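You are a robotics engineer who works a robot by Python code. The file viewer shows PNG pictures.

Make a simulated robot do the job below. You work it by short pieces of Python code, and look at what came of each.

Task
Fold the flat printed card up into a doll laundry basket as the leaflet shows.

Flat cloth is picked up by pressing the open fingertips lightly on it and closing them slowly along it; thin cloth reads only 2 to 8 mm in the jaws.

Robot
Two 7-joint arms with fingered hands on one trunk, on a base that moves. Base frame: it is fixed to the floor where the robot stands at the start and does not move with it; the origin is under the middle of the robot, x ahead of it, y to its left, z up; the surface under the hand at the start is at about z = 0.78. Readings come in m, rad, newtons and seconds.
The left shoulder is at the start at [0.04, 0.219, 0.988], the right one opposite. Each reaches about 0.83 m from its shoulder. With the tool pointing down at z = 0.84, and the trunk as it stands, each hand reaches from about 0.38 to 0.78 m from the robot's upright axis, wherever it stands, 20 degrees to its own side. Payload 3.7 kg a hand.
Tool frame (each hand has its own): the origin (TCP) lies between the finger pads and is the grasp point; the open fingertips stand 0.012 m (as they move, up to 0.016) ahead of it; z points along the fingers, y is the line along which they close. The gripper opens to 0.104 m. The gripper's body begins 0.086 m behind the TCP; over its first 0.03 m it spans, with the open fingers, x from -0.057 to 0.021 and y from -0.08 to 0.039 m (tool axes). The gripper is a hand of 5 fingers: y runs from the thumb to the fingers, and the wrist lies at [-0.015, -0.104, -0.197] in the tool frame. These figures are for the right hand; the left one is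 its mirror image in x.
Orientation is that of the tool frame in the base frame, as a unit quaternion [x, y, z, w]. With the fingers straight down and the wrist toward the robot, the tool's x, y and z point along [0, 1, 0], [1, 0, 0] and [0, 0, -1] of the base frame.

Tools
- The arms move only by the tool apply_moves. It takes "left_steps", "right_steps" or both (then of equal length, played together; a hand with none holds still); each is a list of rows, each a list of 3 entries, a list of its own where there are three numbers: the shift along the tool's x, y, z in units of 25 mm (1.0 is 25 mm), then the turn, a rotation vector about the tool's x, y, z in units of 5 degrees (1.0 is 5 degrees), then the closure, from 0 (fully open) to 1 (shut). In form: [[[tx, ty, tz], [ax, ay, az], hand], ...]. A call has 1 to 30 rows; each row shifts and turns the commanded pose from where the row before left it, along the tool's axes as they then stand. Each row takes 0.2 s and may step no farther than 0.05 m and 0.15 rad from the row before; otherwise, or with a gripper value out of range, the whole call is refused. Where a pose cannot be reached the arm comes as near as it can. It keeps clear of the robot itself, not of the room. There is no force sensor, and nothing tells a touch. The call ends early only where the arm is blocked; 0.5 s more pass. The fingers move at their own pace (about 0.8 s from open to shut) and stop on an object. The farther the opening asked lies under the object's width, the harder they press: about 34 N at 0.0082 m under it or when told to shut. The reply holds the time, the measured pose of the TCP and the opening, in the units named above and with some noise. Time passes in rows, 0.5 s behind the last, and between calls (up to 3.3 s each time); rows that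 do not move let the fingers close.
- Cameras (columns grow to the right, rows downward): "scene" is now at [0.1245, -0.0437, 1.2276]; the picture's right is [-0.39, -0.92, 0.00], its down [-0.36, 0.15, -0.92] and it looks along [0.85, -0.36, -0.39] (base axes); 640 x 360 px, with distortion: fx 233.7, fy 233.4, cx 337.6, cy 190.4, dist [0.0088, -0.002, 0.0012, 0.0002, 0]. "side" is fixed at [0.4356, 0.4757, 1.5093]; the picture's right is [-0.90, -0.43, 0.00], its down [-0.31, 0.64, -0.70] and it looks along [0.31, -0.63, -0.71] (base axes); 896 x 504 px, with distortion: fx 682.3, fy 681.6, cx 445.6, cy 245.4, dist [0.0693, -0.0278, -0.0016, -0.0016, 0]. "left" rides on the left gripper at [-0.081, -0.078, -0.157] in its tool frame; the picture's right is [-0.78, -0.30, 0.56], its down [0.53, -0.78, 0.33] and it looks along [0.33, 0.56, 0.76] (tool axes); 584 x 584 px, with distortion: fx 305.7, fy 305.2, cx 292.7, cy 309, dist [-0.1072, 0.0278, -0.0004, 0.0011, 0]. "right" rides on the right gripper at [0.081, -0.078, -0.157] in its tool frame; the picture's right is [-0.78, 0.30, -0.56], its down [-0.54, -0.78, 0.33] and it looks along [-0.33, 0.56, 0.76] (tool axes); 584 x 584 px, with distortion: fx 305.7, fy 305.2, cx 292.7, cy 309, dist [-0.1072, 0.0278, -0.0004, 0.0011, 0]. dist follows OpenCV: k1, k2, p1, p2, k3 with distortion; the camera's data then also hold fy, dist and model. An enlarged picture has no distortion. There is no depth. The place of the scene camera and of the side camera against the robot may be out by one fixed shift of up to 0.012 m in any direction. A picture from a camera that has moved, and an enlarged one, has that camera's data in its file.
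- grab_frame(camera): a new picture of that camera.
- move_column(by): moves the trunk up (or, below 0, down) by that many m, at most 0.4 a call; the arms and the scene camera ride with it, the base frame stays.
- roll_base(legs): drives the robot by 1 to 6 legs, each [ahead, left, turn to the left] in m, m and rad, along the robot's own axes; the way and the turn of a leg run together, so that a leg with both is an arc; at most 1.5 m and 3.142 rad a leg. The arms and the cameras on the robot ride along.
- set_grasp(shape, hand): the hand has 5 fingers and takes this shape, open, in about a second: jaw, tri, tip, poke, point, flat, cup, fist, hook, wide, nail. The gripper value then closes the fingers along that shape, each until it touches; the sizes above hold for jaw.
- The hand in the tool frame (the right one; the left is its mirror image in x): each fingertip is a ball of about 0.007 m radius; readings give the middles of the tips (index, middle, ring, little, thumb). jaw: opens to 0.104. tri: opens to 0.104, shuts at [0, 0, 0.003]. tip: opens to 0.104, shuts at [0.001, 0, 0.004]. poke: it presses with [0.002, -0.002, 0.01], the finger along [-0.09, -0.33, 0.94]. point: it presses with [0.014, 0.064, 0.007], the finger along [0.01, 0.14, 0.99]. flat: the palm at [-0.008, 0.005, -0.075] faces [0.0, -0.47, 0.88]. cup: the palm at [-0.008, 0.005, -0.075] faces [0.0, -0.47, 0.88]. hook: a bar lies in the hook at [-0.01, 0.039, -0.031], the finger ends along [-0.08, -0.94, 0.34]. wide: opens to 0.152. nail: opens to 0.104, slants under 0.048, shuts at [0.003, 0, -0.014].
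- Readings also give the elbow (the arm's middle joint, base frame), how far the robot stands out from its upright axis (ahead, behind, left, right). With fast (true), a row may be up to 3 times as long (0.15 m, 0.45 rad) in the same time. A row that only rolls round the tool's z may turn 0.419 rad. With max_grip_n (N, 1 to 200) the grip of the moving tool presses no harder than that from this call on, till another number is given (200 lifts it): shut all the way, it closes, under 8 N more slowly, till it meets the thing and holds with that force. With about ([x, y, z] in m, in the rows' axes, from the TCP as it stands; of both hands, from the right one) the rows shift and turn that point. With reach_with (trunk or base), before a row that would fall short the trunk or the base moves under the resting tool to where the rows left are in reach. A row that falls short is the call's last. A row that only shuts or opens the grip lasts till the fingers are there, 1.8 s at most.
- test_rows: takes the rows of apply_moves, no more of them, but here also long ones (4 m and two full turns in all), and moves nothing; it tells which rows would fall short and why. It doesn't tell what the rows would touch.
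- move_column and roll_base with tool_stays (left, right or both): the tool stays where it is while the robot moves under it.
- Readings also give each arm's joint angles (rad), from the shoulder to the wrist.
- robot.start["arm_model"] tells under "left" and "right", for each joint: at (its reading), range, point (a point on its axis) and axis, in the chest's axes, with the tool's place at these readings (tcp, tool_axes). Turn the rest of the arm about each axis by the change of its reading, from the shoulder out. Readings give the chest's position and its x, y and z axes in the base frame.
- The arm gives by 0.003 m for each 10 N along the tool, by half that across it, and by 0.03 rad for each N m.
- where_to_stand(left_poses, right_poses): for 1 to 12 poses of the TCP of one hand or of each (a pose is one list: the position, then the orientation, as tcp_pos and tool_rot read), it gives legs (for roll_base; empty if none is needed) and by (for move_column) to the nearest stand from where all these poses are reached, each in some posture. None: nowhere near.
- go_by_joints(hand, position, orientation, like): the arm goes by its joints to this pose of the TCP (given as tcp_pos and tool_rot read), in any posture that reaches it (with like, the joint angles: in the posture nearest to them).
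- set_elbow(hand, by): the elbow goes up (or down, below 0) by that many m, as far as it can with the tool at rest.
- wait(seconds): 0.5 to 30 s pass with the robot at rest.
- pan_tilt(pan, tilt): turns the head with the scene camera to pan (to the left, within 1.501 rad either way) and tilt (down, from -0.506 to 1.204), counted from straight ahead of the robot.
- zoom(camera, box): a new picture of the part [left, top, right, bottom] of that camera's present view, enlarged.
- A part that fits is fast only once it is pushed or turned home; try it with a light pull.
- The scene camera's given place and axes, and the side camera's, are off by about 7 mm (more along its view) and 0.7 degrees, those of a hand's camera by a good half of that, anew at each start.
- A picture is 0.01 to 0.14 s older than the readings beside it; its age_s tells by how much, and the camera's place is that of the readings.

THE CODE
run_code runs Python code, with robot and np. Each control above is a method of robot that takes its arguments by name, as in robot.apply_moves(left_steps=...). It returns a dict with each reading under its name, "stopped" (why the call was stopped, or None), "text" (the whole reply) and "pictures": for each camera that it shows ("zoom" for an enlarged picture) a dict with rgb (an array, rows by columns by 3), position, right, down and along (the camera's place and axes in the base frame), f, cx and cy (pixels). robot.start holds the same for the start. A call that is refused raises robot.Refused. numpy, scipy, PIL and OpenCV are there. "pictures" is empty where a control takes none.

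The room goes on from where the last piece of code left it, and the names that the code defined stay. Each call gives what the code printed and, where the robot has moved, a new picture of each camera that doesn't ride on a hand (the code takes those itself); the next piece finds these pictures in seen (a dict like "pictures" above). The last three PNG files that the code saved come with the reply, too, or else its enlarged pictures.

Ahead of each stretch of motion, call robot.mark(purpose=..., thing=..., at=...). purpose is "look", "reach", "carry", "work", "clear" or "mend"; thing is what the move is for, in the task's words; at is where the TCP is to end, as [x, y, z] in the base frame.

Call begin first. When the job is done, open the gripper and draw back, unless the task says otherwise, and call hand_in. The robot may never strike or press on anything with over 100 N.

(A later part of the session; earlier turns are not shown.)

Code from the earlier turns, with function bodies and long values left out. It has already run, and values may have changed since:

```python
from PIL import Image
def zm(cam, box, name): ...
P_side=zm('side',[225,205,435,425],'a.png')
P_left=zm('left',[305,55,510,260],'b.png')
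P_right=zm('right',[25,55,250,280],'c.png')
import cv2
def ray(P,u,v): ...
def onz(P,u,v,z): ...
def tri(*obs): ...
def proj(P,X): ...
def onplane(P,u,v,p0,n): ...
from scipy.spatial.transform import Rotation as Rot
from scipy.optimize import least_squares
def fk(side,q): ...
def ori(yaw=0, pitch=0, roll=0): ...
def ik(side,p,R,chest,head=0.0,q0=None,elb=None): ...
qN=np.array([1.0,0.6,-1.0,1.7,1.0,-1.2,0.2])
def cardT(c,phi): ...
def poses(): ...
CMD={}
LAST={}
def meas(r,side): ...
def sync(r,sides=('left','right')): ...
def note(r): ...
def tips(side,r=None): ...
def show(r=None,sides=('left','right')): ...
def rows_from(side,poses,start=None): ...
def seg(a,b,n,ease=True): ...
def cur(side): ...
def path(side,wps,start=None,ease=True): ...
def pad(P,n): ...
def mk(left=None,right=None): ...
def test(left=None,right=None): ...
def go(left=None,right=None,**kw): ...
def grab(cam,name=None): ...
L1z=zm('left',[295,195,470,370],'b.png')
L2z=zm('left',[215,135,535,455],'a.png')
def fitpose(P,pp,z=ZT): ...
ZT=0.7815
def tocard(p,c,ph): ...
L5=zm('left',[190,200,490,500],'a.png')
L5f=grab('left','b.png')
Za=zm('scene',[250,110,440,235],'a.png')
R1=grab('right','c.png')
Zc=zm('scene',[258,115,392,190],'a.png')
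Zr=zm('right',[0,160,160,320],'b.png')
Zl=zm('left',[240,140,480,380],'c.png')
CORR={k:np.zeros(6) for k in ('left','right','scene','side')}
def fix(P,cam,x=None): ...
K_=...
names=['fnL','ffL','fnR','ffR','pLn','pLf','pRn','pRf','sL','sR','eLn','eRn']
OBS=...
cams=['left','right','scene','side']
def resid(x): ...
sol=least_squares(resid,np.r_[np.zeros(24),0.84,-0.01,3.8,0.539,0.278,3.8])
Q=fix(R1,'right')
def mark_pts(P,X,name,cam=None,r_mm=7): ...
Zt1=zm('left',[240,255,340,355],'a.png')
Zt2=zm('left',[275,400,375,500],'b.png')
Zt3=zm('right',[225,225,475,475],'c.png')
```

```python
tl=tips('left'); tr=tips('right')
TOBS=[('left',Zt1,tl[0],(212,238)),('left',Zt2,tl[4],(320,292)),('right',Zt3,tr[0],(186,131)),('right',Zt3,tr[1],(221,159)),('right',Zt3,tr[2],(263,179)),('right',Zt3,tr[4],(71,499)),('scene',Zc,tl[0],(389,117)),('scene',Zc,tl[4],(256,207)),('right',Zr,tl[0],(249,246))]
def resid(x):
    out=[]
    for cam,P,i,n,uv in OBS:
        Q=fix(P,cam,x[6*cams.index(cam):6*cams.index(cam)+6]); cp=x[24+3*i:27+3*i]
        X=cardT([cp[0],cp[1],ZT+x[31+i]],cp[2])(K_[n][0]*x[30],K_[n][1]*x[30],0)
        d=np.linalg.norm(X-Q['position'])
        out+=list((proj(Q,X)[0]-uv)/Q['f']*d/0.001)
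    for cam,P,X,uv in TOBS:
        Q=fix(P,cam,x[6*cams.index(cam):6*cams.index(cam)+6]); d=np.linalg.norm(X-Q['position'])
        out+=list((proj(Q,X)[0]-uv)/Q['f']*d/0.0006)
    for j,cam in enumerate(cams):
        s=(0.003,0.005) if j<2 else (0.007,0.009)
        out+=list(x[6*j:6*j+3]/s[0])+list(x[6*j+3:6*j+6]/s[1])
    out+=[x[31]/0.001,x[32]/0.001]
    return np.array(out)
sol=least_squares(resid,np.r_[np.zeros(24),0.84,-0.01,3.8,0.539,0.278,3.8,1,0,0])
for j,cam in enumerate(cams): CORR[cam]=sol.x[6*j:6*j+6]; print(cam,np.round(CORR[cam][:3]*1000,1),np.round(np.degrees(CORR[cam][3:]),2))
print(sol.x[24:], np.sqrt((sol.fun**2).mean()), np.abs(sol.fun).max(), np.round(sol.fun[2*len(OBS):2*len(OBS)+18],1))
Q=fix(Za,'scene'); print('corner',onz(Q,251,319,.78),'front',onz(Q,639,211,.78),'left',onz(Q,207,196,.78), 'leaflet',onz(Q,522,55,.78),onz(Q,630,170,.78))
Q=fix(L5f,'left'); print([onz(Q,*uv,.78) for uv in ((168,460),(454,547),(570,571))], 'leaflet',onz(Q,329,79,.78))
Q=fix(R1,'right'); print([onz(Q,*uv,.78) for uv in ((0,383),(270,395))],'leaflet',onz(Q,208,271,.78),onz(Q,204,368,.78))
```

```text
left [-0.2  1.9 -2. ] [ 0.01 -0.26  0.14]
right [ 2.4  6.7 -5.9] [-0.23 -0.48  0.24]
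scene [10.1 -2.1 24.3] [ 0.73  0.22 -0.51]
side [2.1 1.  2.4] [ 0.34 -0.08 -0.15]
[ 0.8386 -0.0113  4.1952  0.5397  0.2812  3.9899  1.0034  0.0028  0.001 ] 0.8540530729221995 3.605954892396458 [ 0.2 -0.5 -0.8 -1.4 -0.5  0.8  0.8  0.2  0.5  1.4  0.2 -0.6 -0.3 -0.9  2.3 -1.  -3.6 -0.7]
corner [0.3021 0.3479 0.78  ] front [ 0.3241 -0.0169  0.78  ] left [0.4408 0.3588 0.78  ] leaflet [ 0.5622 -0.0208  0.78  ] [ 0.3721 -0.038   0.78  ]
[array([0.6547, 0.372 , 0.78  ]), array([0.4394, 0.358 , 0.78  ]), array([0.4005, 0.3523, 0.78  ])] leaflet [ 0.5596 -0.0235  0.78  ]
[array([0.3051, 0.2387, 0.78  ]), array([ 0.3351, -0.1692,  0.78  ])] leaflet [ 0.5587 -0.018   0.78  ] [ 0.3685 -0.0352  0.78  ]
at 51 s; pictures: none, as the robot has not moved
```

```python
C=cardT([0.5397,0.281,0],4.0); p=C(12,-8,0)
C0c=np.array([0.3575,0.3096]); p2=cardT([*C0c,0],3.6)(12,-8,0)
robot.mark(purpose='carry', thing='flat printed card', at=[p2[0],p2[1],0.7883])
P=path('left',[([p[0],p[1],0.798],ori(-68,0.5),None,3),([p[0],p[1],0.7883],None,None,3),([p[0],p[1],0.7883],None,None,1),([p2[0]+0.03,p2[1]-0.008,0.7883],ori(-68.4,0.5),None,15)])
test(left=P)
r=go(left=P); show(sides=['left'])
L5=zm('left',[190,200,490,500],'a.png')
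L5f=grab('left','b.png')
```

```text
every row is in reach
left fingertips at the last pose, as now bent (base frame): [[0.42, 0.243, 0.785], [0.406, 0.302, 0.834], [0.42, 0.311, 0.843], [0.43, 0.316, 0.849], [0.379, 0.348, 0.785]]
t 56.3 stopped None chest [-0.0966, 0.4307, 1.0674] base [-0.0985, 0.4352, -0.354]
left tcp [0.401  0.2924 0.7899] err mm [ 1.  -2.   1.6] rot err [-0.5 -0.2  0.3] w 0.0912 q [1.021, 0.524, -1.082, 1.703, 1.0, -1.145, 0.178] elb [0.2961, 0.6773, 0.9257]
   tips tool [[0.0008, 0.0553, 0.0024], [0.0083, -0.0038, -0.047], [0.0242, -0.0067, -0.0555], [0.0361, -0.0081, -0.0619], [0.0007, -0.0623, 0.0006]]
   idx,thumb world [0.4224 0.2414 0.7885] [0.3784 0.3504 0.7882]
at 57 s; pictures: scene, side, a.png, b.png
```

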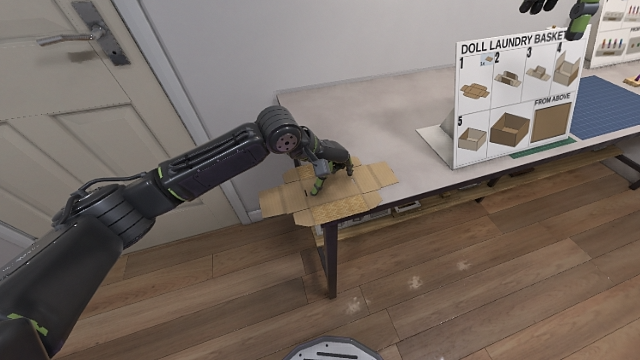

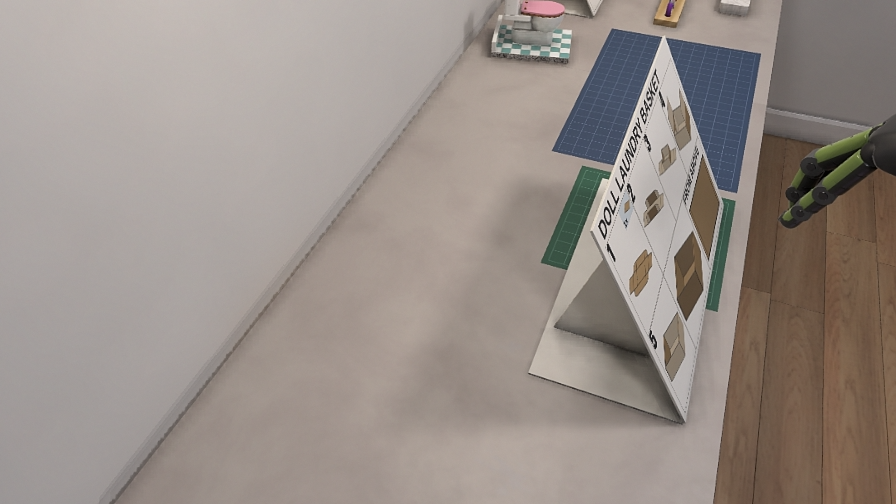

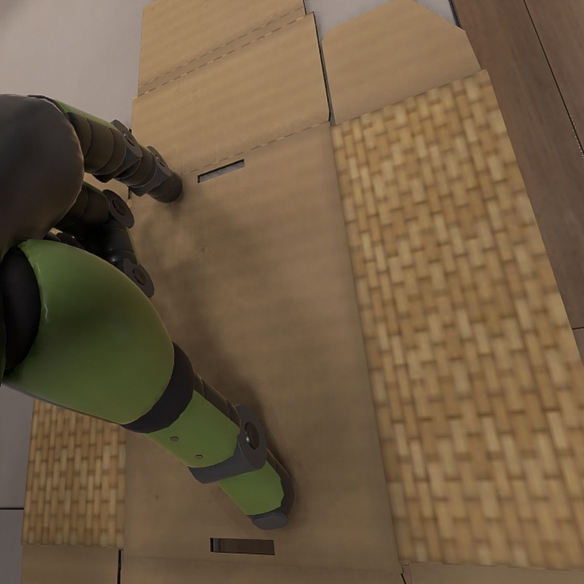

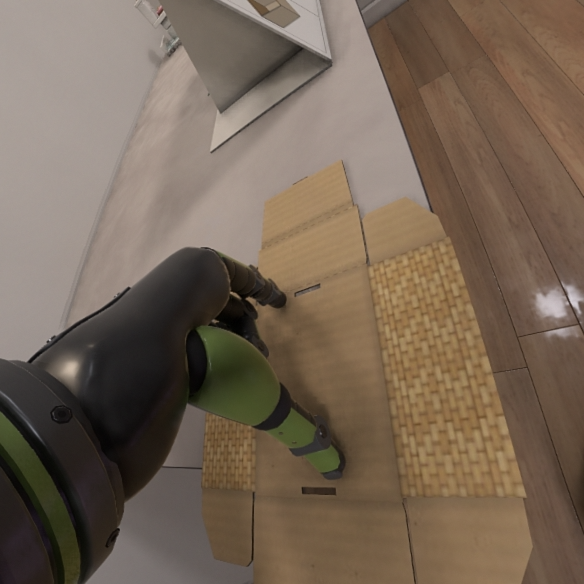

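```python
Q=fix(L5,'left')
c,ph,e,s=fitpose(Q,[((-46.5,-66.5),(331,123)),((0,-63),(221,170)),((0,63),(242,546)),((46.5,66.5),(121,550)),((-97,-65.5),(485,69)),((-46.5,66.5),(403,565))],ZT); print(c,ph,e,s)
print(tocard(tips('left')[0],c,ph),tocard(tips('left')[4],c,ph),tocard(CMD['left'][0],c,ph))
Qf=fix(L5f,'left')
for uv in ((162,467),(202,468),(432,208),(380,63)): X=onz(Qf,*uv,.78); print(X,tocard(X,c,ph))
print(tocard([0.3,0.348,.78],c,ph))
```

```text
[0.3954 0.3006] 3.570731879104338 [[0.2, 0.3], [0.0, 0.8], [0.1, -1.1], [-0.9, -0.3], [0.1, 0.5], [0.4, -0.2]] 1.0076207222459037
[ 23.2 -60.8   7. ] [-13.8  50.8   6.7] [ 4.2 -6.5  6.8]
[0.5419 0.366  0.78  ] [150.3  56.1  -1.5]
[0.4906 0.3622 0.78  ] [98.9 55.5 -1.5]
[0.3066 0.2048 0.78  ] [-94.6 -90.1  -1.5]
[0.3189 0.0163 0.78  ] [ -94.1 -279.    -1.5]
[-92.3  53.2  -1.5]
at 57 s; pictures: none, as the robot has not moved
```

```python
d=cardT([0,0,0],3.6)(-36,14.5,-1.0)
robot.mark(purpose='carry', thing='flat printed card', at=list(map(float,CMD['left'][0]+d)))
r=go(left=path('left',[(CMD['left'][0]+d,None,None,5)]))
robot.mark(purpose='reach', thing='near side wall of the card', at=[0.22,0.22,0.83])
r=note(robot.set_grasp(shape='tip',hand='right')); show()
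L5=zm('left',[190,200,490,500],'a.png')
L5f=grab('left','b.png')
Zc=zm('scene',[245,130,405,245],'c.png')
```

```text
t 59.4 stopped None chest [-0.0969, 0.431, 1.0674] base [-0.0985, 0.4352, -0.354]
left tcp [0.3661 0.305  0.7914] err mm [ 3.  -1.6  4.1] rot err [-0.9 -0.8 -0.3] w 0.0886 q [0.977, 0.576, -1.082, 1.869, 0.948, -1.176, 0.274] elb [0.2873, 0.6948, 0.9221]
   tips tool [[0.0004, 0.0469, 0.0047], [0.0083, -0.0038, -0.047], [0.0242, -0.0067, -0.0555], [0.0361, -0.0081, -0.0619], [-0.0008, -0.0569, 0.0022]]
   idx,thumb world [0.3836 0.2614 0.788 ] [0.3447 0.3576 0.7876]
right tcp [0.3067 0.0193 1.1446] err mm [-0.1  0.4  0. ] rot err [-0.2  0.   0. ] w 0.0985 q [1.772, 0.723, -0.897, 1.534, -1.934, 1.906, -2.505] elb [0.0225, -0.055, 1.13]
   tips tool [[0.0005, 0.058, 0.0015], [-0.0093, -0.003, -0.0447], [-0.0255, -0.0076, -0.0517], [-0.0372, -0.0095, -0.0567], [0.0, -0.0595, 0.002]]
   idx,thumb world [ 0.3614 -0.      1.1429] [0.2508 0.0396 1.1428]
at 60 s; pictures: scene, side, a.png, b.png, c.png
```

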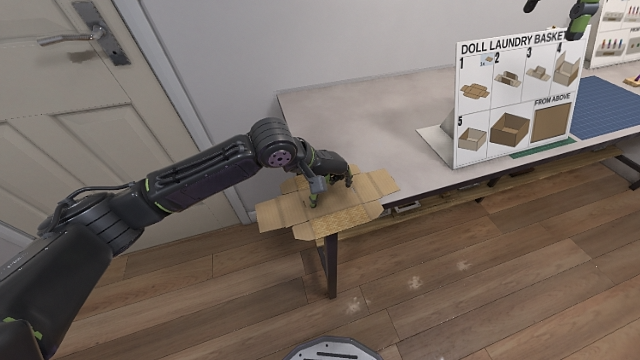

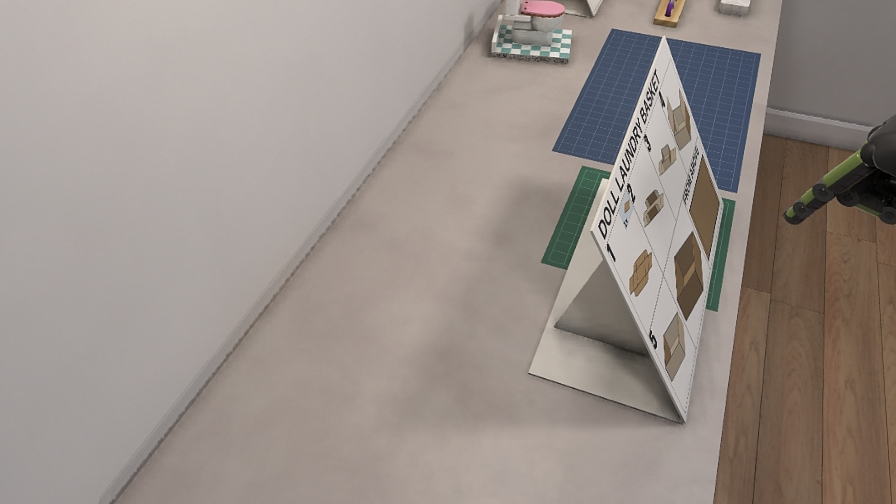

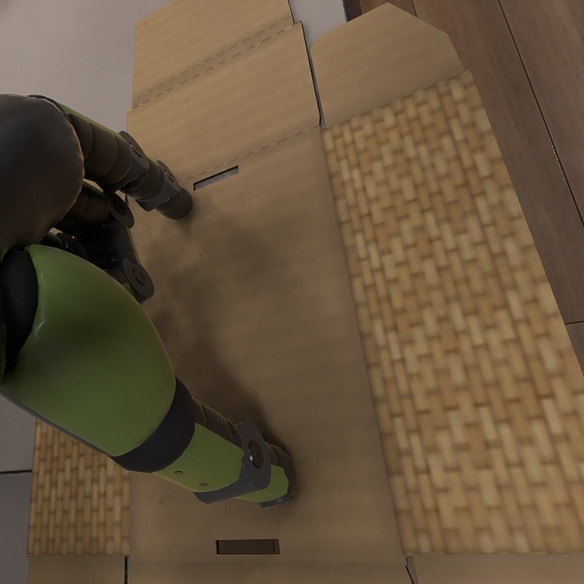

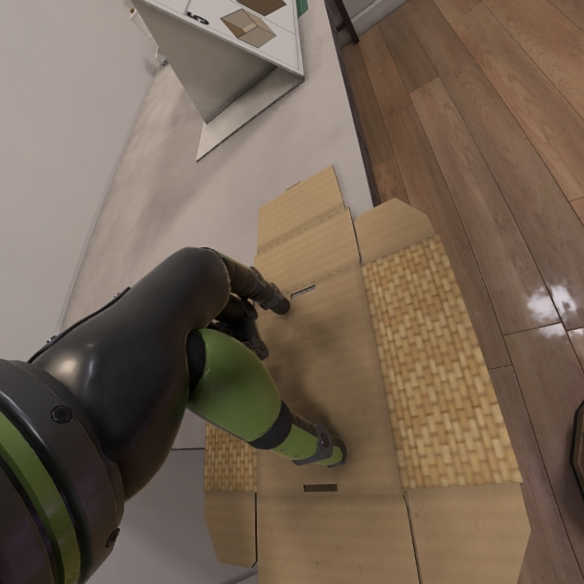

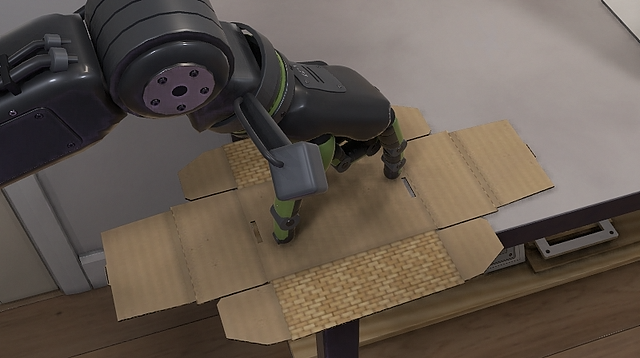

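```python
Q=fix(L5,'left')
c,ph,e,s=fitpose(Q,[((-46.5,-66.5),(323,127)),((0,-63),(216,178)),((0,63),(248,546)),((46.5,66.5),(127,558)),((-97,-65.5),(470,70)),((-46.5,66.5),(408,557))],ZT); print(c,ph,e,s)
CARD=[c,ph]
print(tocard(tips('left')[0],c,ph),tocard(tips('left')[4],c,ph),tocard(CMD['left'][0],c,ph))
Qf=fix(L5f,'left')
for uv in ((170,449),(204,449),(374,205),(329,20)): X=onz(Qf,*uv,.78); print(X,tocard(X,c,ph))
print(fitpose(fix(Zc,'scene'),[((-40.4,174),(119,321)),((40.4,174),(102,232)),((-40.4,-174),(554,186)),((40.4,-174),(506,120)),((-97,65.5),(292,339)),((0,63),(256,231)),((0,-63),(409,188))],ZT))
Zs=zm('side',[775,110,896,240],'a.png'); Zr=zm('right',[270,225,420,375],'b.png')
Zh=zm('scene',[500,0,620,60],'c.png')
```

```text
[0.3622 0.3133] 5.486352585781556 [[0.3, 0.3], [-0.2, 0.4], [0.2, -0.7], [-0.8, -0.3], [0.2, 0.3], [0.3, 0.0]] 1.005689706947046
[ 16.3 -53.8   6.5] [-13.2  45.8   6.1] [ 0.3 -6.8  5.8]
[0.5027 0.3619 0.78  ] [144.5  34.9  -1.5]
[0.4586 0.3598 0.78  ] [100.4  37.   -1.5]
[0.3087 0.1958 0.78  ] [ -64.5 -111.9   -1.5]
[ 0.3311 -0.1421  0.78  ] [ -74.5 -450.4   -1.5]
(array([0.3638, 0.3127]), np.float64(5.71636599926924), [[0.7, -1.0], [-0.5, -1.1], [-0.5, 1.5], [0.1, 0.3], [-0.1, 0.2], [-0.6, -0.9], [0.9, 1.0]], np.float64(1.0054004981326126))
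at 63 s; pictures: a.png, b.png, c.png
```

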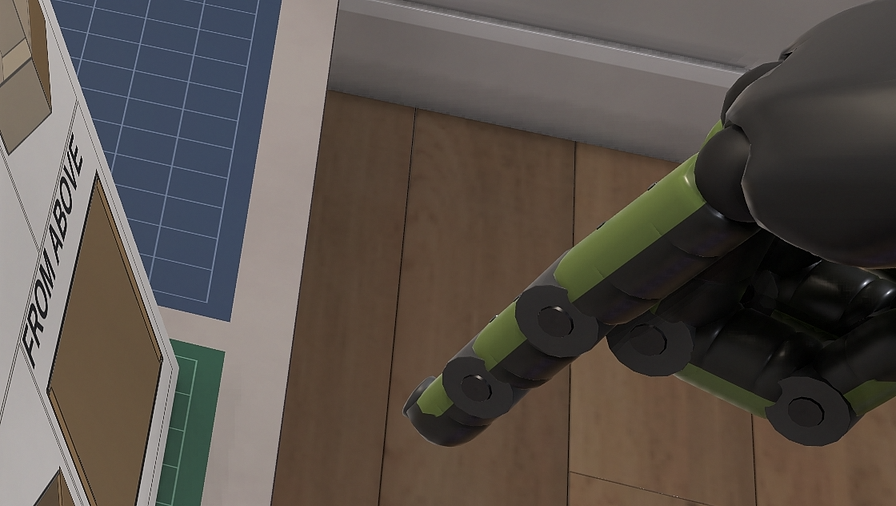

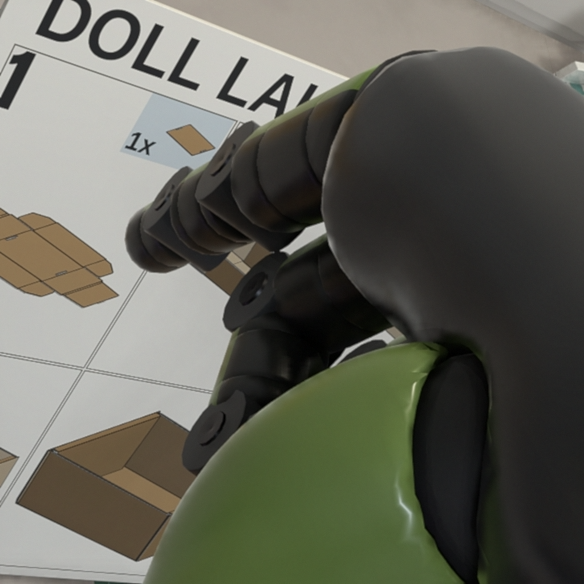

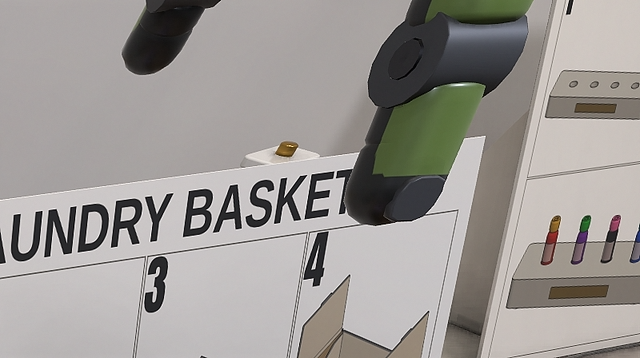

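```python
pr,Rr=meas(LAST,'right')
Qs,Qr=fix(Zs,'side'),fix(Zr,'right')
for k,(a,b) in {'idx tip':((447,413),(155,240)),'idx DIP':((477,387),(164,195)),'idx PIP':((556,320),(222,162)),'mid PIP':((649,341),(255,290)),'mid DIP':((806,412),(210,428))}.items():
    x,e=tri((Qs,*a),(Qr,*b)); print(k,np.round(Rr.T@(x-pr)*1000,1),e)
print('mcp',np.round(Rr.T@(onplane(Qs,730,175,pr+Rr[:,0]*0.01,Rr[:,0])-pr)*1000,1))
```

```text
idx tip [-1.3 60.2  3.5] [0.0021, 0.0021]
idx DIP [  8.   55.7 -12.7] [0.0017, 0.0017]
idx PIP [ 10.5  47.9 -35.7] [0.002, 0.002]
mid PIP [ -6.1  34.9 -29.1] [0.0016, 0.0016]
mid DIP [ -4.3   5.7 -30.8] [0.0019, 0.0019]
mcp [ 10.   34.3 -79. ]
at 63 s; pictures: none, as the robot has not moved
```

```python
def hand_caps(side,g):
    f=lambda a,b,c:np.array([np.interp(g,[0,0.6,1],[a[i],b[i],c[i]]) for i in range(3)])
    I=[np.array([6,32,-78.]),f((3,46,-37),(2,35,-37),(1,29,-35)),f((2,54,-14),(0,31,-14),(0,17,-11)),f((0,58,2),(0,25,3.5),(0,7,4))]
    T=[np.array([8,-27,-97.]),f((3,-40,-51),(2,-32,-50),(1,-23,-50)),f((0,-51,-19),(0,-34,-18),(0,-16,-18)),f((0,-60,2),(0,-28,3.7),(0,-7,3))]
    A=np.array
    C=[('idx1',I[0],I[1],10.5,9.5),('idx2',I[1],I[2],9.5,8.5),('idx3',I[2],I[3],8.5,7),('th1',T[0],T[1],17,12),('th2',T[1],T[2],10,9.5),('th3',T[2],T[3],9.5,7.5)]
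    for n,x,dz,dy in (('mid',-11,0,0),('ring',-28,-7,-4),('lit',-44,-15,-8)):
        M=A([x,33+dy,-78+dz/2]);P=A([x,33+dy,-31+dz]);D=A([x+1,4+dy,-32+dz]);E=A([x+3,-4+dy,-47+dz])
        C+=[(n,M,P,10,9.5),(n,P,D,9.5,9),(n,D,E,9,7)]
    for x in (4,-17,-38): C.append(('palm',A([x,18,-90.]),A([x*0.6-7,-52,-135.]),19,25))
    C+=[('wrist',A([-15,-66,-147.]),A([-15,-104,-197.]),40,48),('cam',A([86,-86,-168.]),A([86,-86,-168.]),24,24),('cam',A([80,-86,-168.]),A([0,-86,-175.]),9,9)]
    names=[];X=[];Rr=[]
    for n,a,b,r0,r1 in C:
        k=max(2,int(np.linalg.norm(b-a)/4)+1)
        for s in np.linspace(0,1,k): names.append(n);X.append(a+(b-a)*s);Rr.append(r0+(r1-r0)*s)
    X=np.array(X)/1000
    if side=='left': X[:,0]*=-1
    return np.array(names),X,np.array(Rr)/1000
def hand_w(side,pose):
    n,X,Rr=hand_caps(side,pose[2]); return n,pose[0]+X@pose[1].T,Rr
def hh(pl,pr):
    n1,X1,r1=hand_w('left',pl); n2,X2,r2=hand_w('right',pr)
    D=np.linalg.norm(X1[:,None]-X2[None],axis=2)-r1[:,None]-r2[None]; i,j=np.unravel_index(D.argmin(),D.shape)
    return round(D[i,j]*1000),str(n1[i]),str(n2[j])
def CF(u,v,z): return cardT([CARD[0][0],CARD[0][1],ZT],CARD[1])(u,v,z)
def CO(yaw,pitch=0,roll=0): return ori(yaw+CARD[1],pitch,roll)
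def toC(X): 
    Rz=Rot.from_euler('z',CARD[1],degrees=True).as_matrix(); return (np.array(X)-np.array([CARD[0][0],CARD[0][1],ZT]))@Rz*1000
def panels(A):
    # mid-plane polygons in card mm; angles in degrees
    out={}; z0=-0.75; up=np.array([0,0,1.]); U=np.array([1.,0,0]); V=np.array([0,1.,0])
    out['floor']=np.array([[-46.5,-67.5,z0],[46.5,-67.5,z0],[46.5,67.5,z0],[-46.5,67.5,z0]])
    for w,su in (('n',-1),('f',1)):
        t=np.radians(A.get(w,0)); h=su*U*np.cos(t)+up*np.sin(t); nin=-su*U*np.sin(t)+up*np.cos(t); o=np.array([su*47,0,z0])
        out[w]=np.array([o-65.5*V,o+65.5*V,o+65.5*V+50*h,o-65.5*V+50*h])
        for e,sv in (('L',1),('R',-1)):
            a=np.radians(A.get(w+e,0)); d=sv*V*np.cos(a)+nin*np.sin(a); q=o+sv*65.5*V
            out[w+e]=np.array([q+x*d+y*h for x,y in ((0,1),(37,1),(41,5),(41,33),(16,48),(0,48.5))])
    for e,sv in (('L',1),('R',-1)):
        o=np.array([0,sv*67.5,z0]); t=0
        for nm,L,w0,w1 in (('e',52,46.5,46.5),('s',5,43.4,43.4),('p',49.5,43.4,40.4)):
            t+=np.radians(A.get(nm+e,0)); d=sv*V*np.cos(t)+up*np.sin(t)
            out[nm+e]=np.array([o-w0*U,o+w0*U,o+L*d+w1*U,o+L*d-w1*U]); o=o+L*d
    return out
def dpoly(X,Pg):
    n=np.cross(Pg[1]-Pg[0],Pg[2]-Pg[1]); n/=np.linalg.norm(n); h=(X-Pg[0])@n; ins=np.ones(len(X),bool); de=np.full(len(X),1e9)
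    for i in range(len(Pg)):
        a,b=Pg[i],Pg[(i+1)%len(Pg)]; e=b-a; ins&=(np.cross(e,X-a)@n)>=0
        s=np.clip((X-a)@e/(e@e),0,1); de=np.minimum(de,np.linalg.norm(X-a-s[:,None]*e,axis=1))
    return np.where(ins,np.abs(h),de)
TC=np.array([0.300,0.348]); TA=np.radians(3.6)
def dtable(X):
    a=(X[:,:2]-TC)@np.array([np.cos(TA),np.sin(TA)]); b=(X[:,:2]-TC)@np.array([np.sin(TA),-np.cos(TA)])
    q=np.stack([-a,-b,X[:,2]-0.78],1); return np.linalg.norm(np.maximum(q,0),axis=1)+np.minimum(q.max(1),0)
def hc(side,pose,A,lim=6):
    n,X,Rr=hand_w(side,pose); Xc=toC(X); out={}
    for k,Pg in panels(A).items():
        d=dpoly(Xc,Pg)-Rr*1000-0.75; i=d.argmin()
        if d[i]<lim: out[k]=(str(n[i]),round(float(d[i]),1))
    d=(dtable(X)-Rr)*1000; i=d.argmin()
    if d[i]<lim: out['table']=(str(n[i]),round(float(d[i]),1))
    return out
def tipoff(side,g,which='idx'):
    if which=='idx': return np.array([0,np.interp(g,[0,0.6,1],[58,25,7]),np.interp(g,[0,0.6,1],[2,3.5,4])])/1000
    return np.array([0,np.interp(g,[0,0.6,1],[-60,-28,-7]),np.interp(g,[0,0.6,1],[2,3.7,3])])/1000
def tp(side,uvz,R,g,which='idx'): return (CF(*uvz)-R@tipoff(side,g,which),R,g)
def wall_tip(su,th,slant,s=22,rho=None):
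    # ball centre (u,z) that holds the side wall at th
    t=np.radians(th); h=np.array([su*np.cos(t),np.sin(t)]); nin=np.array([-su*np.sin(t),np.cos(t)]); o=np.array([su*47,-0.75])
    a=np.radians(slant); d=np.array([-su*np.sin(a),-np.cos(a)]); n=np.array([-su*np.cos(a),np.sin(a)])
    if th<=90-slant: return o+50*h+s*d-n*9.3
    return o+(rho or 50-s)*h-nin*(7.75+1.5*max(0,1-(th-90+slant)/10))
Rn=CO(90,0,35)
NW=[]
for th in (0,8,18,30,42,55,68,80,92,102,112):
    u,z=wall_tip(-1,th,35,rho=np.interp(th,[55,100],[28,34]))
    pose=tp('right',(u,-15,z),Rn,0); NW.append(pose)
    print(th,np.round([u,z],1),hc('right',pose,{'n':th}),hh(cur('left'),pose))
print('left vs wall',hc('left',(*meas(LAST,'left'),0.1),{'n':112}))
pre=tp('right',(-150,-40,45),Rn,0)
ch=np.array(LAST['chest position']); hd=LAST['robot x, y, heading'][2]
for ps in (pre,NW[0],NW[-1]):
    q,e,er,pt=ik('right',ps[0],ps[1],ch,hd,qN); print(ps[0],q,e,pt[3],pt[5])
q1,_,_,_=ik('right',pre[0],pre[1],ch,hd,qN); q0=np.array(LAST['right_joint angles']); Rh=Rot.from_euler('z',hd).as_matrix()
for s in np.linspace(0,1,11):
    a,B,pt,_=fk('right',q0+(q1-q0)*s); pose=(Rh@a+ch,Rh@B,0); n,X,_=hand_w('right',pose)
    print(round(s,1),pose[0],'xmax',X[:,0].max().round(3),'ymin',X[:,1].min().round(3),'zmin',X[:,2].min().round(3),hh(cur('left'),pose))
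```

```text
0 [-92.  -24.1] {'n': ('mid', 0.9), 'nR': ('mid', 2.9)} (73, 'idx1', 'lit')
8 [-91.5 -17.1] {'n': ('mid', 0.9), 'nR': ('mid', 3.1)} (72, 'palm', 'lit')
18 [-89.6  -8.7] {'n': ('mid', 0.9), 'nR': ('mid', 3.2)} (66, 'palm', 'lit')
30 [-85.3   0.9] {'n': ('mid', 0.9), 'nR': ('mid', 3.4)} (59, 'palm', 'lit')
42 [-79.2   9.4] {'n': ('mid', 0.9), 'nR': ('mid', 3.5)} (50, 'palm', 'lit')
55 [-70.7  16.9] {'n': ('mid', 0.9), 'nR': ('mid', 3.6)} (41, 'palm', 'lit')
68 [-65.3  23.9] {'n': ('idx3', -0.0)} (35, 'palm', 'lit')
80 [-60.1  28.8] {'n': ('idx3', -0.0)} (29, 'palm', 'lit')
92 [-53.6  32.4] {'n': ('idx3', 0.0)} (23, 'palm', 'lit')
102 [-47.5  34.1] {'n': ('idx3', -0.0)} (18, 'palm', 'lit')
112 [-41.4  33.7] {'n': ('idx3', -0.0)} (13, 'palm', 'lit')
left vs wall {'floor': ('th3', -1.4), 'eR': ('idx3', 5.1), 'table': ('th3', 1.6)}
[0.2211 0.2013 0.8281] [ 0.7298  1.0135 -0.8551  2.2368  1.5308 -0.9792 -1.2627] 2.4596097821693293e-06 [-0.1051 -0.0779  0.9425] [0.1307 0.0877 0.9983]
[0.2765 0.2318 0.759 ] [ 0.7613  0.8038 -1.0504  1.9992  1.3849 -0.884  -1.3174] 1.99815976184586e-06 [-0.0543 -0.0488  0.9069] [0.1861 0.1181 0.9292]
[0.3268 0.2366 0.8168] [ 0.885   0.6566 -0.9479  1.881   1.4314 -1.0637 -1.2846] 1.6110946488840794e-06 [-0.0027 -0.0299  0.9121] [0.2364 0.1229 0.9869]
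0.0 [0.3013 0.0157 1.1468] xmax 0.356 ymin -0.034 zmin 1.145 (341, 'cam', 'th3')
0.1 [0.3163 0.1101 1.1223] xmax 0.374 ymin 0.035 zmin 1.119 (260, 'cam', 'th3')
0.2 [0.2999 0.197  1.1333] xmax 0.357 ymin 0.037 zmin 1.128 (199, 'wrist', 'idx3')
0.3 [0.2751 0.2489 1.177 ] xmax 0.331 ymin 0.039 zmin 1.142 (182, 'wrist', 'idx3')
0.4 [0.268  0.2537 1.2312] xmax 0.321 ymin 0.042 zmin 1.159 (209, 'wrist', 'lit')
0.5 [0.2918 0.2191 1.2627] xmax 0.339 ymin 0.016 zmin 1.148 (226, 'wrist', 'lit')
0.6 [0.3386 0.1687 1.2427] xmax 0.377 ymin 0.001 zmin 1.112 (224, 'wrist', 'palm')
0.7 [0.381  0.1311 1.1626] xmax 0.408 ymin 0.011 zmin 1.035 (208, 'cam', 'palm')
0.8 [0.3861 0.1259 1.0405] xmax 0.401 ymin 0.041 zmin 0.957 (151, 'palm', 'idx1')
0.9 [0.3322 0.1549 0.915 ] xmax 0.337 ymin 0.076 zmin 0.903 (61, 'palm', 'idx3')
1.0 [0.2211 0.2013 0.8281] xmax 0.23 ymin 0.088 zmin 0.826 (108, 'cam', 'lit')
at 63 s; pictures: none, as the robot has not moved
```

```python
Rn=CO(60,0,28)
dd=Rot.from_euler('z',-CARD[1],degrees=True).as_matrix()@Rn@np.array([0,0.29,0.957]); sl=np.degrees(np.arctan2(dd[0],-dd[2])); print(dd,sl)
NW=[]
for th in (0,8,18,30,42,55,68,80,92,102,112):
    u,z=wall_tip(-1,th,sl,s=17,rho=np.interp(th,[57,100],[33,36]))
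    pose=tp('right',(u,-15,z),Rn,0); NW.append(pose)
    print(th,np.round([u,z],1),hc('right',pose,{'n':th}),hh(cur('left'),pose))
pre=tp('right',(-160,-50,70),Rn,0)
for ps in (pre,NW[0],NW[-1]):
    q,e,er,pt=ik('right',ps[0],ps[1],ch,hd,qN); print(ps[0],q,e,pt[3],pt[5])
q1,_,_,_=ik('right',pre[0],pre[1],ch,hd,qN)
for s in np.linspace(0,1,11):
    a,B,pt,_=fk('right',q0+(q1-q0)*s); pose=(Rh@a+ch,Rh@B,0); n,X,_=hand_w('right',pose)
    print(round(s,1),pose[0],'xmax',X[:,0].max().round(3),'ymin',X[:,1].min().round(3),'zmin',X[:,2].min().round(3),hh(cur('left'),pose))
```

```text
[ 0.5341  0.0265 -0.845 ] 32.29597337214029
0 [-95.8 -20.1] {'n': ('idx2', 1.5)} (86, 'palm', 'lit')
8 [-95.3 -13.1] {'n': ('idx2', 1.5)} (84, 'palm', 'lit')
18 [-93.3  -4.6] {'n': ('idx2', 1.5)} (79, 'palm', 'lit')
30 [-89.1   4.9] {'n': ('idx2', 1.5)} (72, 'palm', 'lit')
42 [-82.9  13.4] {'n': ('idx2', 1.5)} (64, 'palm', 'lit')
55 [-74.5  20.9] {'n': ('idx2', 1.5)} (55, 'palm', 'lit')
68 [-66.8  27.7] {'n': ('idx3', 0.0)} (47, 'palm', 'lit')
80 [-60.6  32. ] {'n': ('idx3', -0.0)} (41, 'palm', 'lit')
92 [-53.5  34.9] {'n': ('idx3', -0.0)} (35, 'palm', 'lit')
102 [-47.1  36.1] {'n': ('idx3', -0.0)} (29, 'palm', 'lit')
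112 [-40.7  35.5] {'n': ('idx3', -0.0)} (24, 'palm', 'lit')
[0.1828 0.1959 0.8533] [ 0.779   1.0631 -0.8551  2.5133  1.0976 -1.1087 -0.3552] 0.0032467232760023937 [-0.1111 -0.0849  0.9585] [0.073  0.1305 1.035 ]
[0.2434 0.2369 0.7632] [ 0.8349  0.8349 -1.2412  2.2697  0.7237 -0.9601 -0.2533] 7.384539784019783e-07 [-0.0518 -0.0562  0.9209] [0.1278 0.1747 0.9443]
[0.2982 0.2421 0.8188] [ 1.003   0.7041 -1.1659  2.1412  0.9227 -1.07   -0.3135] 4.4944039452517126e-07 [ 0.0016 -0.0428  0.9387] [0.1826 0.18   0.9999]
0.0 [0.3013 0.0157 1.1468] xmax 0.356 ymin -0.034 zmin 1.145 (341, 'cam', 'th3')
0.1 [0.3206 0.11   1.1275] xmax 0.378 ymin 0.033 zmin 1.125 (259, 'cam', 'th3')
0.2 [0.306  0.1997 1.1381] xmax 0.364 ymin 0.048 zmin 1.131 (206, 'wrist', 'idx3')
0.3 [0.2775 0.2585 1.1771] xmax 0.333 ymin 0.056 zmin 1.138 (175, 'wrist', 'idx3')
0.4 [0.2603 0.274  1.2268] xmax 0.31 ymin 0.064 zmin 1.151 (195, 'wrist', 'lit')
0.5 [0.2701 0.2519 1.2591] xmax 0.309 ymin 0.05 zmin 1.159 (208, 'cam', 'palm')
0.6 [0.3033 0.2119 1.2475] xmax 0.33 ymin 0.048 zmin 1.126 (209, 'cam', 'palm')
0.7 [0.337  0.1773 1.1812] xmax 0.354 ymin 0.072 zmin 1.038 (186, 'cam', 'palm')
0.8 [0.3404 0.1642 1.0718] xmax 0.355 ymin 0.105 zmin 0.975 (143, 'cam', 'idx1')
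0.9 [0.2908 0.1741 0.9499] xmax 0.31 ymin 0.117 zmin 0.945 (85, 'palm', 'idx3')
1.0 [0.1858 0.1947 0.8528] xmax 0.212 ymin 0.131 zmin 0.851 (111, 'cam', 'mid')
at 63 s; pictures: none, as the robot has not moved
```

```python
pre=tp('right',(-116,-65,45),Rn,0)
q1,e,_,_=ik('right',pre[0],pre[1],ch,hd,qN); print(q1,e)
print(min(hh(cur('left'),(Rh@fk('right',q0+(q1-q0)*s)[0]+ch,Rh@fk('right',q0+(q1-q0)*s)[1],0))[0] for s in np.linspace(0,1,21)))
robot.mark(purpose='reach', thing='near side wall of the card', at=list(map(float,NW[0][0])))
r=note(robot.go_by_joints(hand='right',position=list(map(float,pre[0])),orientation=list(map(float,Rot.from_matrix(pre[1]).as_quat())),like=list(map(float,q1))))
CMD['right']=(pre[0],pre[1]); show()
R2=grab('right','a.png')
L5f=grab('left','b.png')
```

```text
[ 0.9074  1.0283 -1.0671  2.3561  1.0457 -0.9837 -0.3918] 1.1231771922276881e-06
59
t 68.3 stopped None chest [-0.0966, 0.4318, 1.0661] base [-0.0985, 0.4352, -0.354]
left tcp [0.3644 0.3049 0.7916] err mm [ 1.3 -1.7  4.3] rot err [-0.5 -0.3 -0.2] w 0.0863 q [0.993, 0.579, -1.098, 1.864, 0.962, -1.173, 0.279] elb [0.2902, 0.6961, 0.9252]
   tips tool [[0.0004, 0.0469, 0.0047], [0.0083, -0.0038, -0.047], [0.0242, -0.0067, -0.0555], [0.0361, -0.0081, -0.0619], [-0.0021, -0.0543, 0.002]]
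   idx,thumb world [0.3819 0.2613 0.7878] [0.3426 0.3546 0.7886]
right tcp [0.229  0.1862 0.8277] err mm [ 1.   1.  -0.6] rot err [-0.  -0.1  0.1] w 0.0985 q [0.909, 1.044, -1.066, 2.363, 1.051, -0.976, -0.391] elb [-0.0898, -0.0868, 0.9688]
   tips tool [[0.0005, 0.058, 0.0015], [-0.0093, -0.0039, -0.0474], [-0.0244, -0.0066, -0.0546], [-0.0356, -0.0072, -0.0616], [0.0001, -0.0595, 0.0019]]
   idx,thumb world [0.2532 0.2389 0.8262] [0.2052 0.1317 0.8259]
at 69 s; pictures: scene, side, a.png, b.png
```

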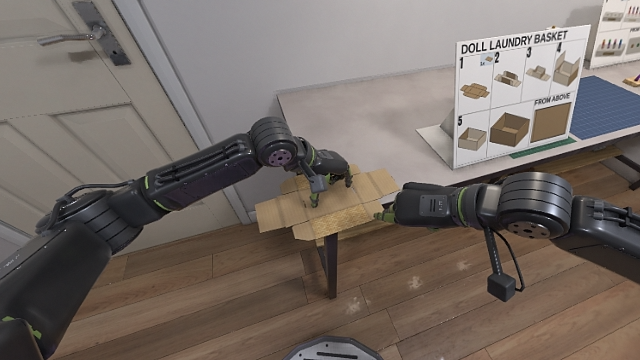

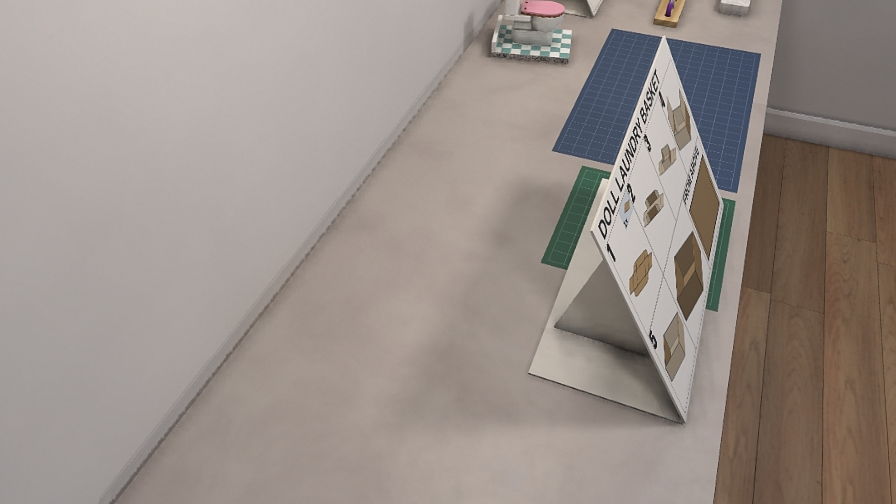

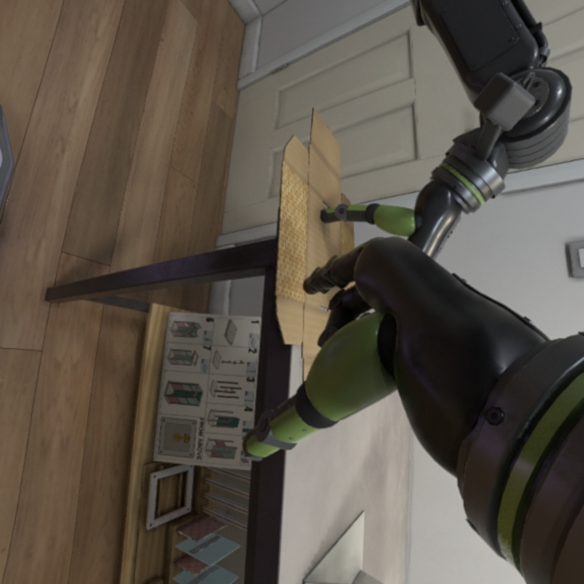

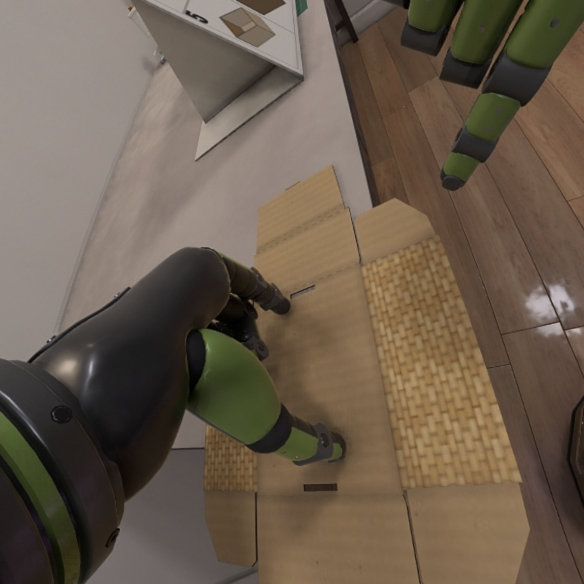

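```python
def overlay(P,cam,A,name,tipsd=True,scale=1):
    im=P['rgb'].copy(); Q=fix(P,cam)
    for k,Pg in panels(A).items():
        X=np.array([CF(*p) for p in Pg])
        if ((X-Q['position'])@Q['along']).min()<0.02: continue
        uv=proj(Q,X)
        cv2.polylines(im,[np.round(uv*16).astype(np.int32)],True,(0,255,255),1,cv2.LINE_AA,4)
    if tipsd:
        for s in ('left','right'):
            for x in tips(s)[[0,4]]:
                d=(x-Q['position'])@Q['along']
                if d>0.02:
                    uv=proj(Q,x)[0]
                    if np.abs(uv).max()<3000: cv2.circle(im,(int(round(uv[0])),int(round(uv[1]))),max(2,int(Q['f']*0.007/d)),(255,0,0),1)
    Image.fromarray(im).save(name)
print(fitpose(fix(L5f,'left'),[((-46.5,-66.5),(361,264)),((0,-63),(303,291)),((0,63),(320,488)),((46.5,66.5),(257,492)),((-97,-65.5),(438,235)),((-46.5,66.5),(405,490)),((-97,65.5),(522,483))],ZT))
a=tp('right',(-113,-20,-8),Rn,0); b=tp('right',(-106,-15,-20.5),Rn,0)
P=path('right',[(*a,4),(*b,2),(*NW[0],2)],ease=False)
robot.mark(purpose='work', thing='near side wall of the card', at=list(map(float,NW[-1][0])))
P+=NW[1:5]
test(right=P)
r=go(right=P); show()
L5f=grab('left'); overlay(L5f,'left',{'n':42},'a.png')
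R2=zm('right',[200,80,460,340],'b.png'); overlay(R2,'right',{'n':42},'b.png')
```

```text
(array([0.361, 0.314]), np.float64(5.568855804386155), [[-0.1, 0.7], [-0.3, 1.2], [-0.2, -1.4], [-0.5, 0.1], [-0.1, 0.4], [0.8, -0.0], [0.4, -0.9]], np.float64(1.008165484382314))
every row is in reach
right fingertips at the last pose, as now bent (base frame): [[0.281, 0.29, 0.795], [0.242, 0.24, 0.842], [0.249, 0.234, 0.856], [0.255, 0.23, 0.868], [0.232, 0.183, 0.795]]
t 72.0 stopped None chest [-0.097, 0.4321, 1.0661] base [-0.0985, 0.4352, -0.354]
left tcp [0.3643 0.306  0.7915] err mm [ 1.2 -0.6  4.2] rot err [-0.5 -0.3 -0.2] w 0.0856 q [0.993, 0.579, -1.1, 1.864, 0.96, -1.175, 0.281] elb [0.2902, 0.6961, 0.9252]
   tips tool [[-0.0007, 0.0478, 0.0041], [0.0083, -0.0038, -0.047], [0.0242, -0.0067, -0.0555], [0.0361, -0.0081, -0.0619], [-0.0019, -0.0534, 0.0023]]
   idx,thumb world [0.3811 0.2612 0.7883] [0.343  0.355  0.7882]
right tcp [0.2546 0.24   0.7953] err mm [-1.6  1.9 -1.3] rot err [ 0.2 -0.1  0.5] w 0.1023 q [0.864, 0.806, -1.138, 2.286, 0.831, -1.052, -0.293] elb [-0.0351, -0.0493, 0.9212]
   tips tool [[0.0004, 0.0576, 0.0022], [-0.0093, -0.0039, -0.0474], [-0.0244, -0.0066, -0.0546], [-0.0356, -0.0072, -0.0616], [0.0001, -0.0595, 0.0019]]
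   idx,thumb world [0.2786 0.2924 0.7934] [0.2312 0.1853 0.7933]
at 73 s; pictures: scene, side, a.png, b.png
```

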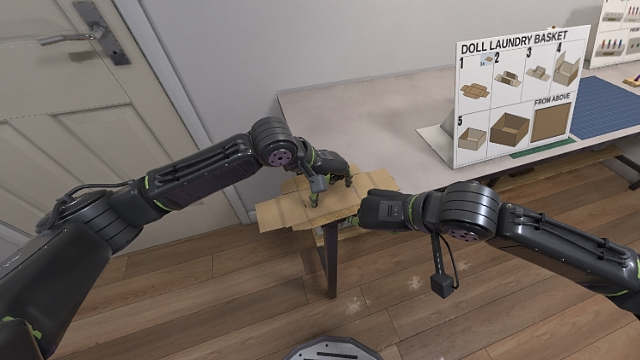

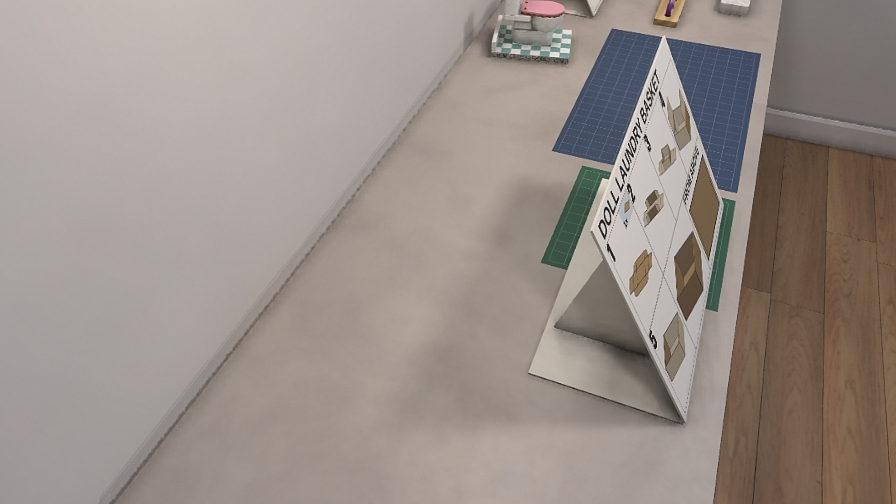

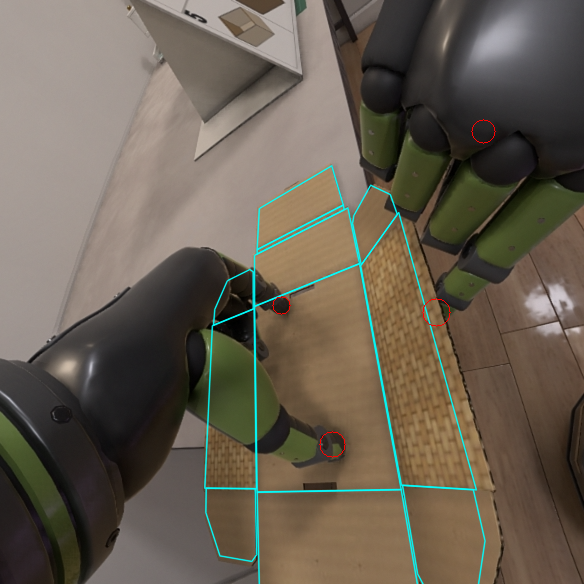

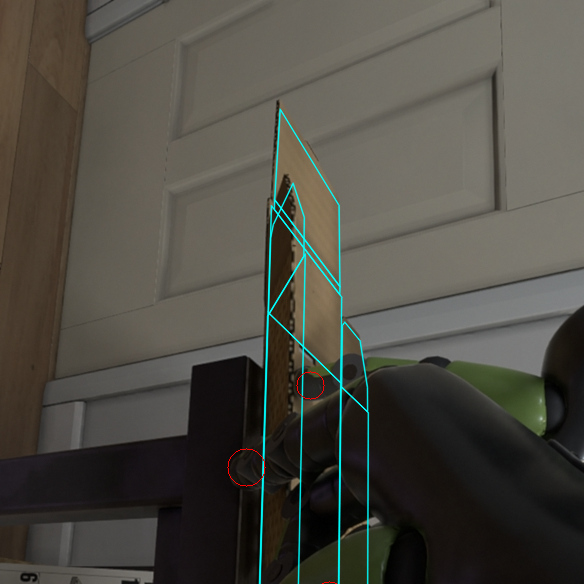

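```python
CARD=[np.array([0.3615,0.3137]),5.55]
r=go(right=NW[5:]); show()
L5f=grab('left'); overlay(L5f,'left',{'n':112},'a.png')
R2=zm('right',[200,80,460,340],'b.png'); overlay(R2,'right',{'n':112},'b.png')
Zc=zm('scene',[245,130,405,245],'c.png'); overlay(Zc,'scene',{'n':112},'c.png')
```

```text
t 76.3 stopped None chest [-0.0965, 0.4323, 1.0661] base [-0.0985, 0.4352, -0.354]
left tcp [0.3643 0.3062 0.7916] err mm [ 1.2 -0.4  4.3] rot err [-0.4 -0.2 -0.2] w 0.086 q [0.995, 0.578, -1.1, 1.864, 0.962, -1.175, 0.281] elb [0.2902, 0.6961, 0.9252]
   tips tool [[-0.0007, 0.0478, 0.0041], [0.0083, -0.0038, -0.047], [0.0242, -0.0067, -0.0555], [0.0361, -0.0081, -0.0619], [-0.0019, -0.0534, 0.0023]]
   idx,thumb world [0.3811 0.2614 0.7883] [0.343  0.3552 0.7884]
right tcp [0.299  0.2428 0.8185] err mm [ 0.8  0.7 -0.3] rot err [ 0.1 -0.1  0.3] w 0.104 q [0.965, 0.705, -1.117, 2.147, 0.927, -1.091, -0.342] elb [0.0004, -0.0398, 0.9331]
   tips tool [[-0.0004, 0.0578, 0.0027], [-0.0093, -0.0039, -0.0474], [-0.0244, -0.0066, -0.0546], [-0.0356, -0.0072, -0.0616], [0.0001, -0.0595, 0.0019]]
   idx,thumb world [0.3242 0.2948 0.8164] [0.2753 0.1882 0.8167]
at 78 s; pictures: scene, side, a.png, b.png, c.png
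```

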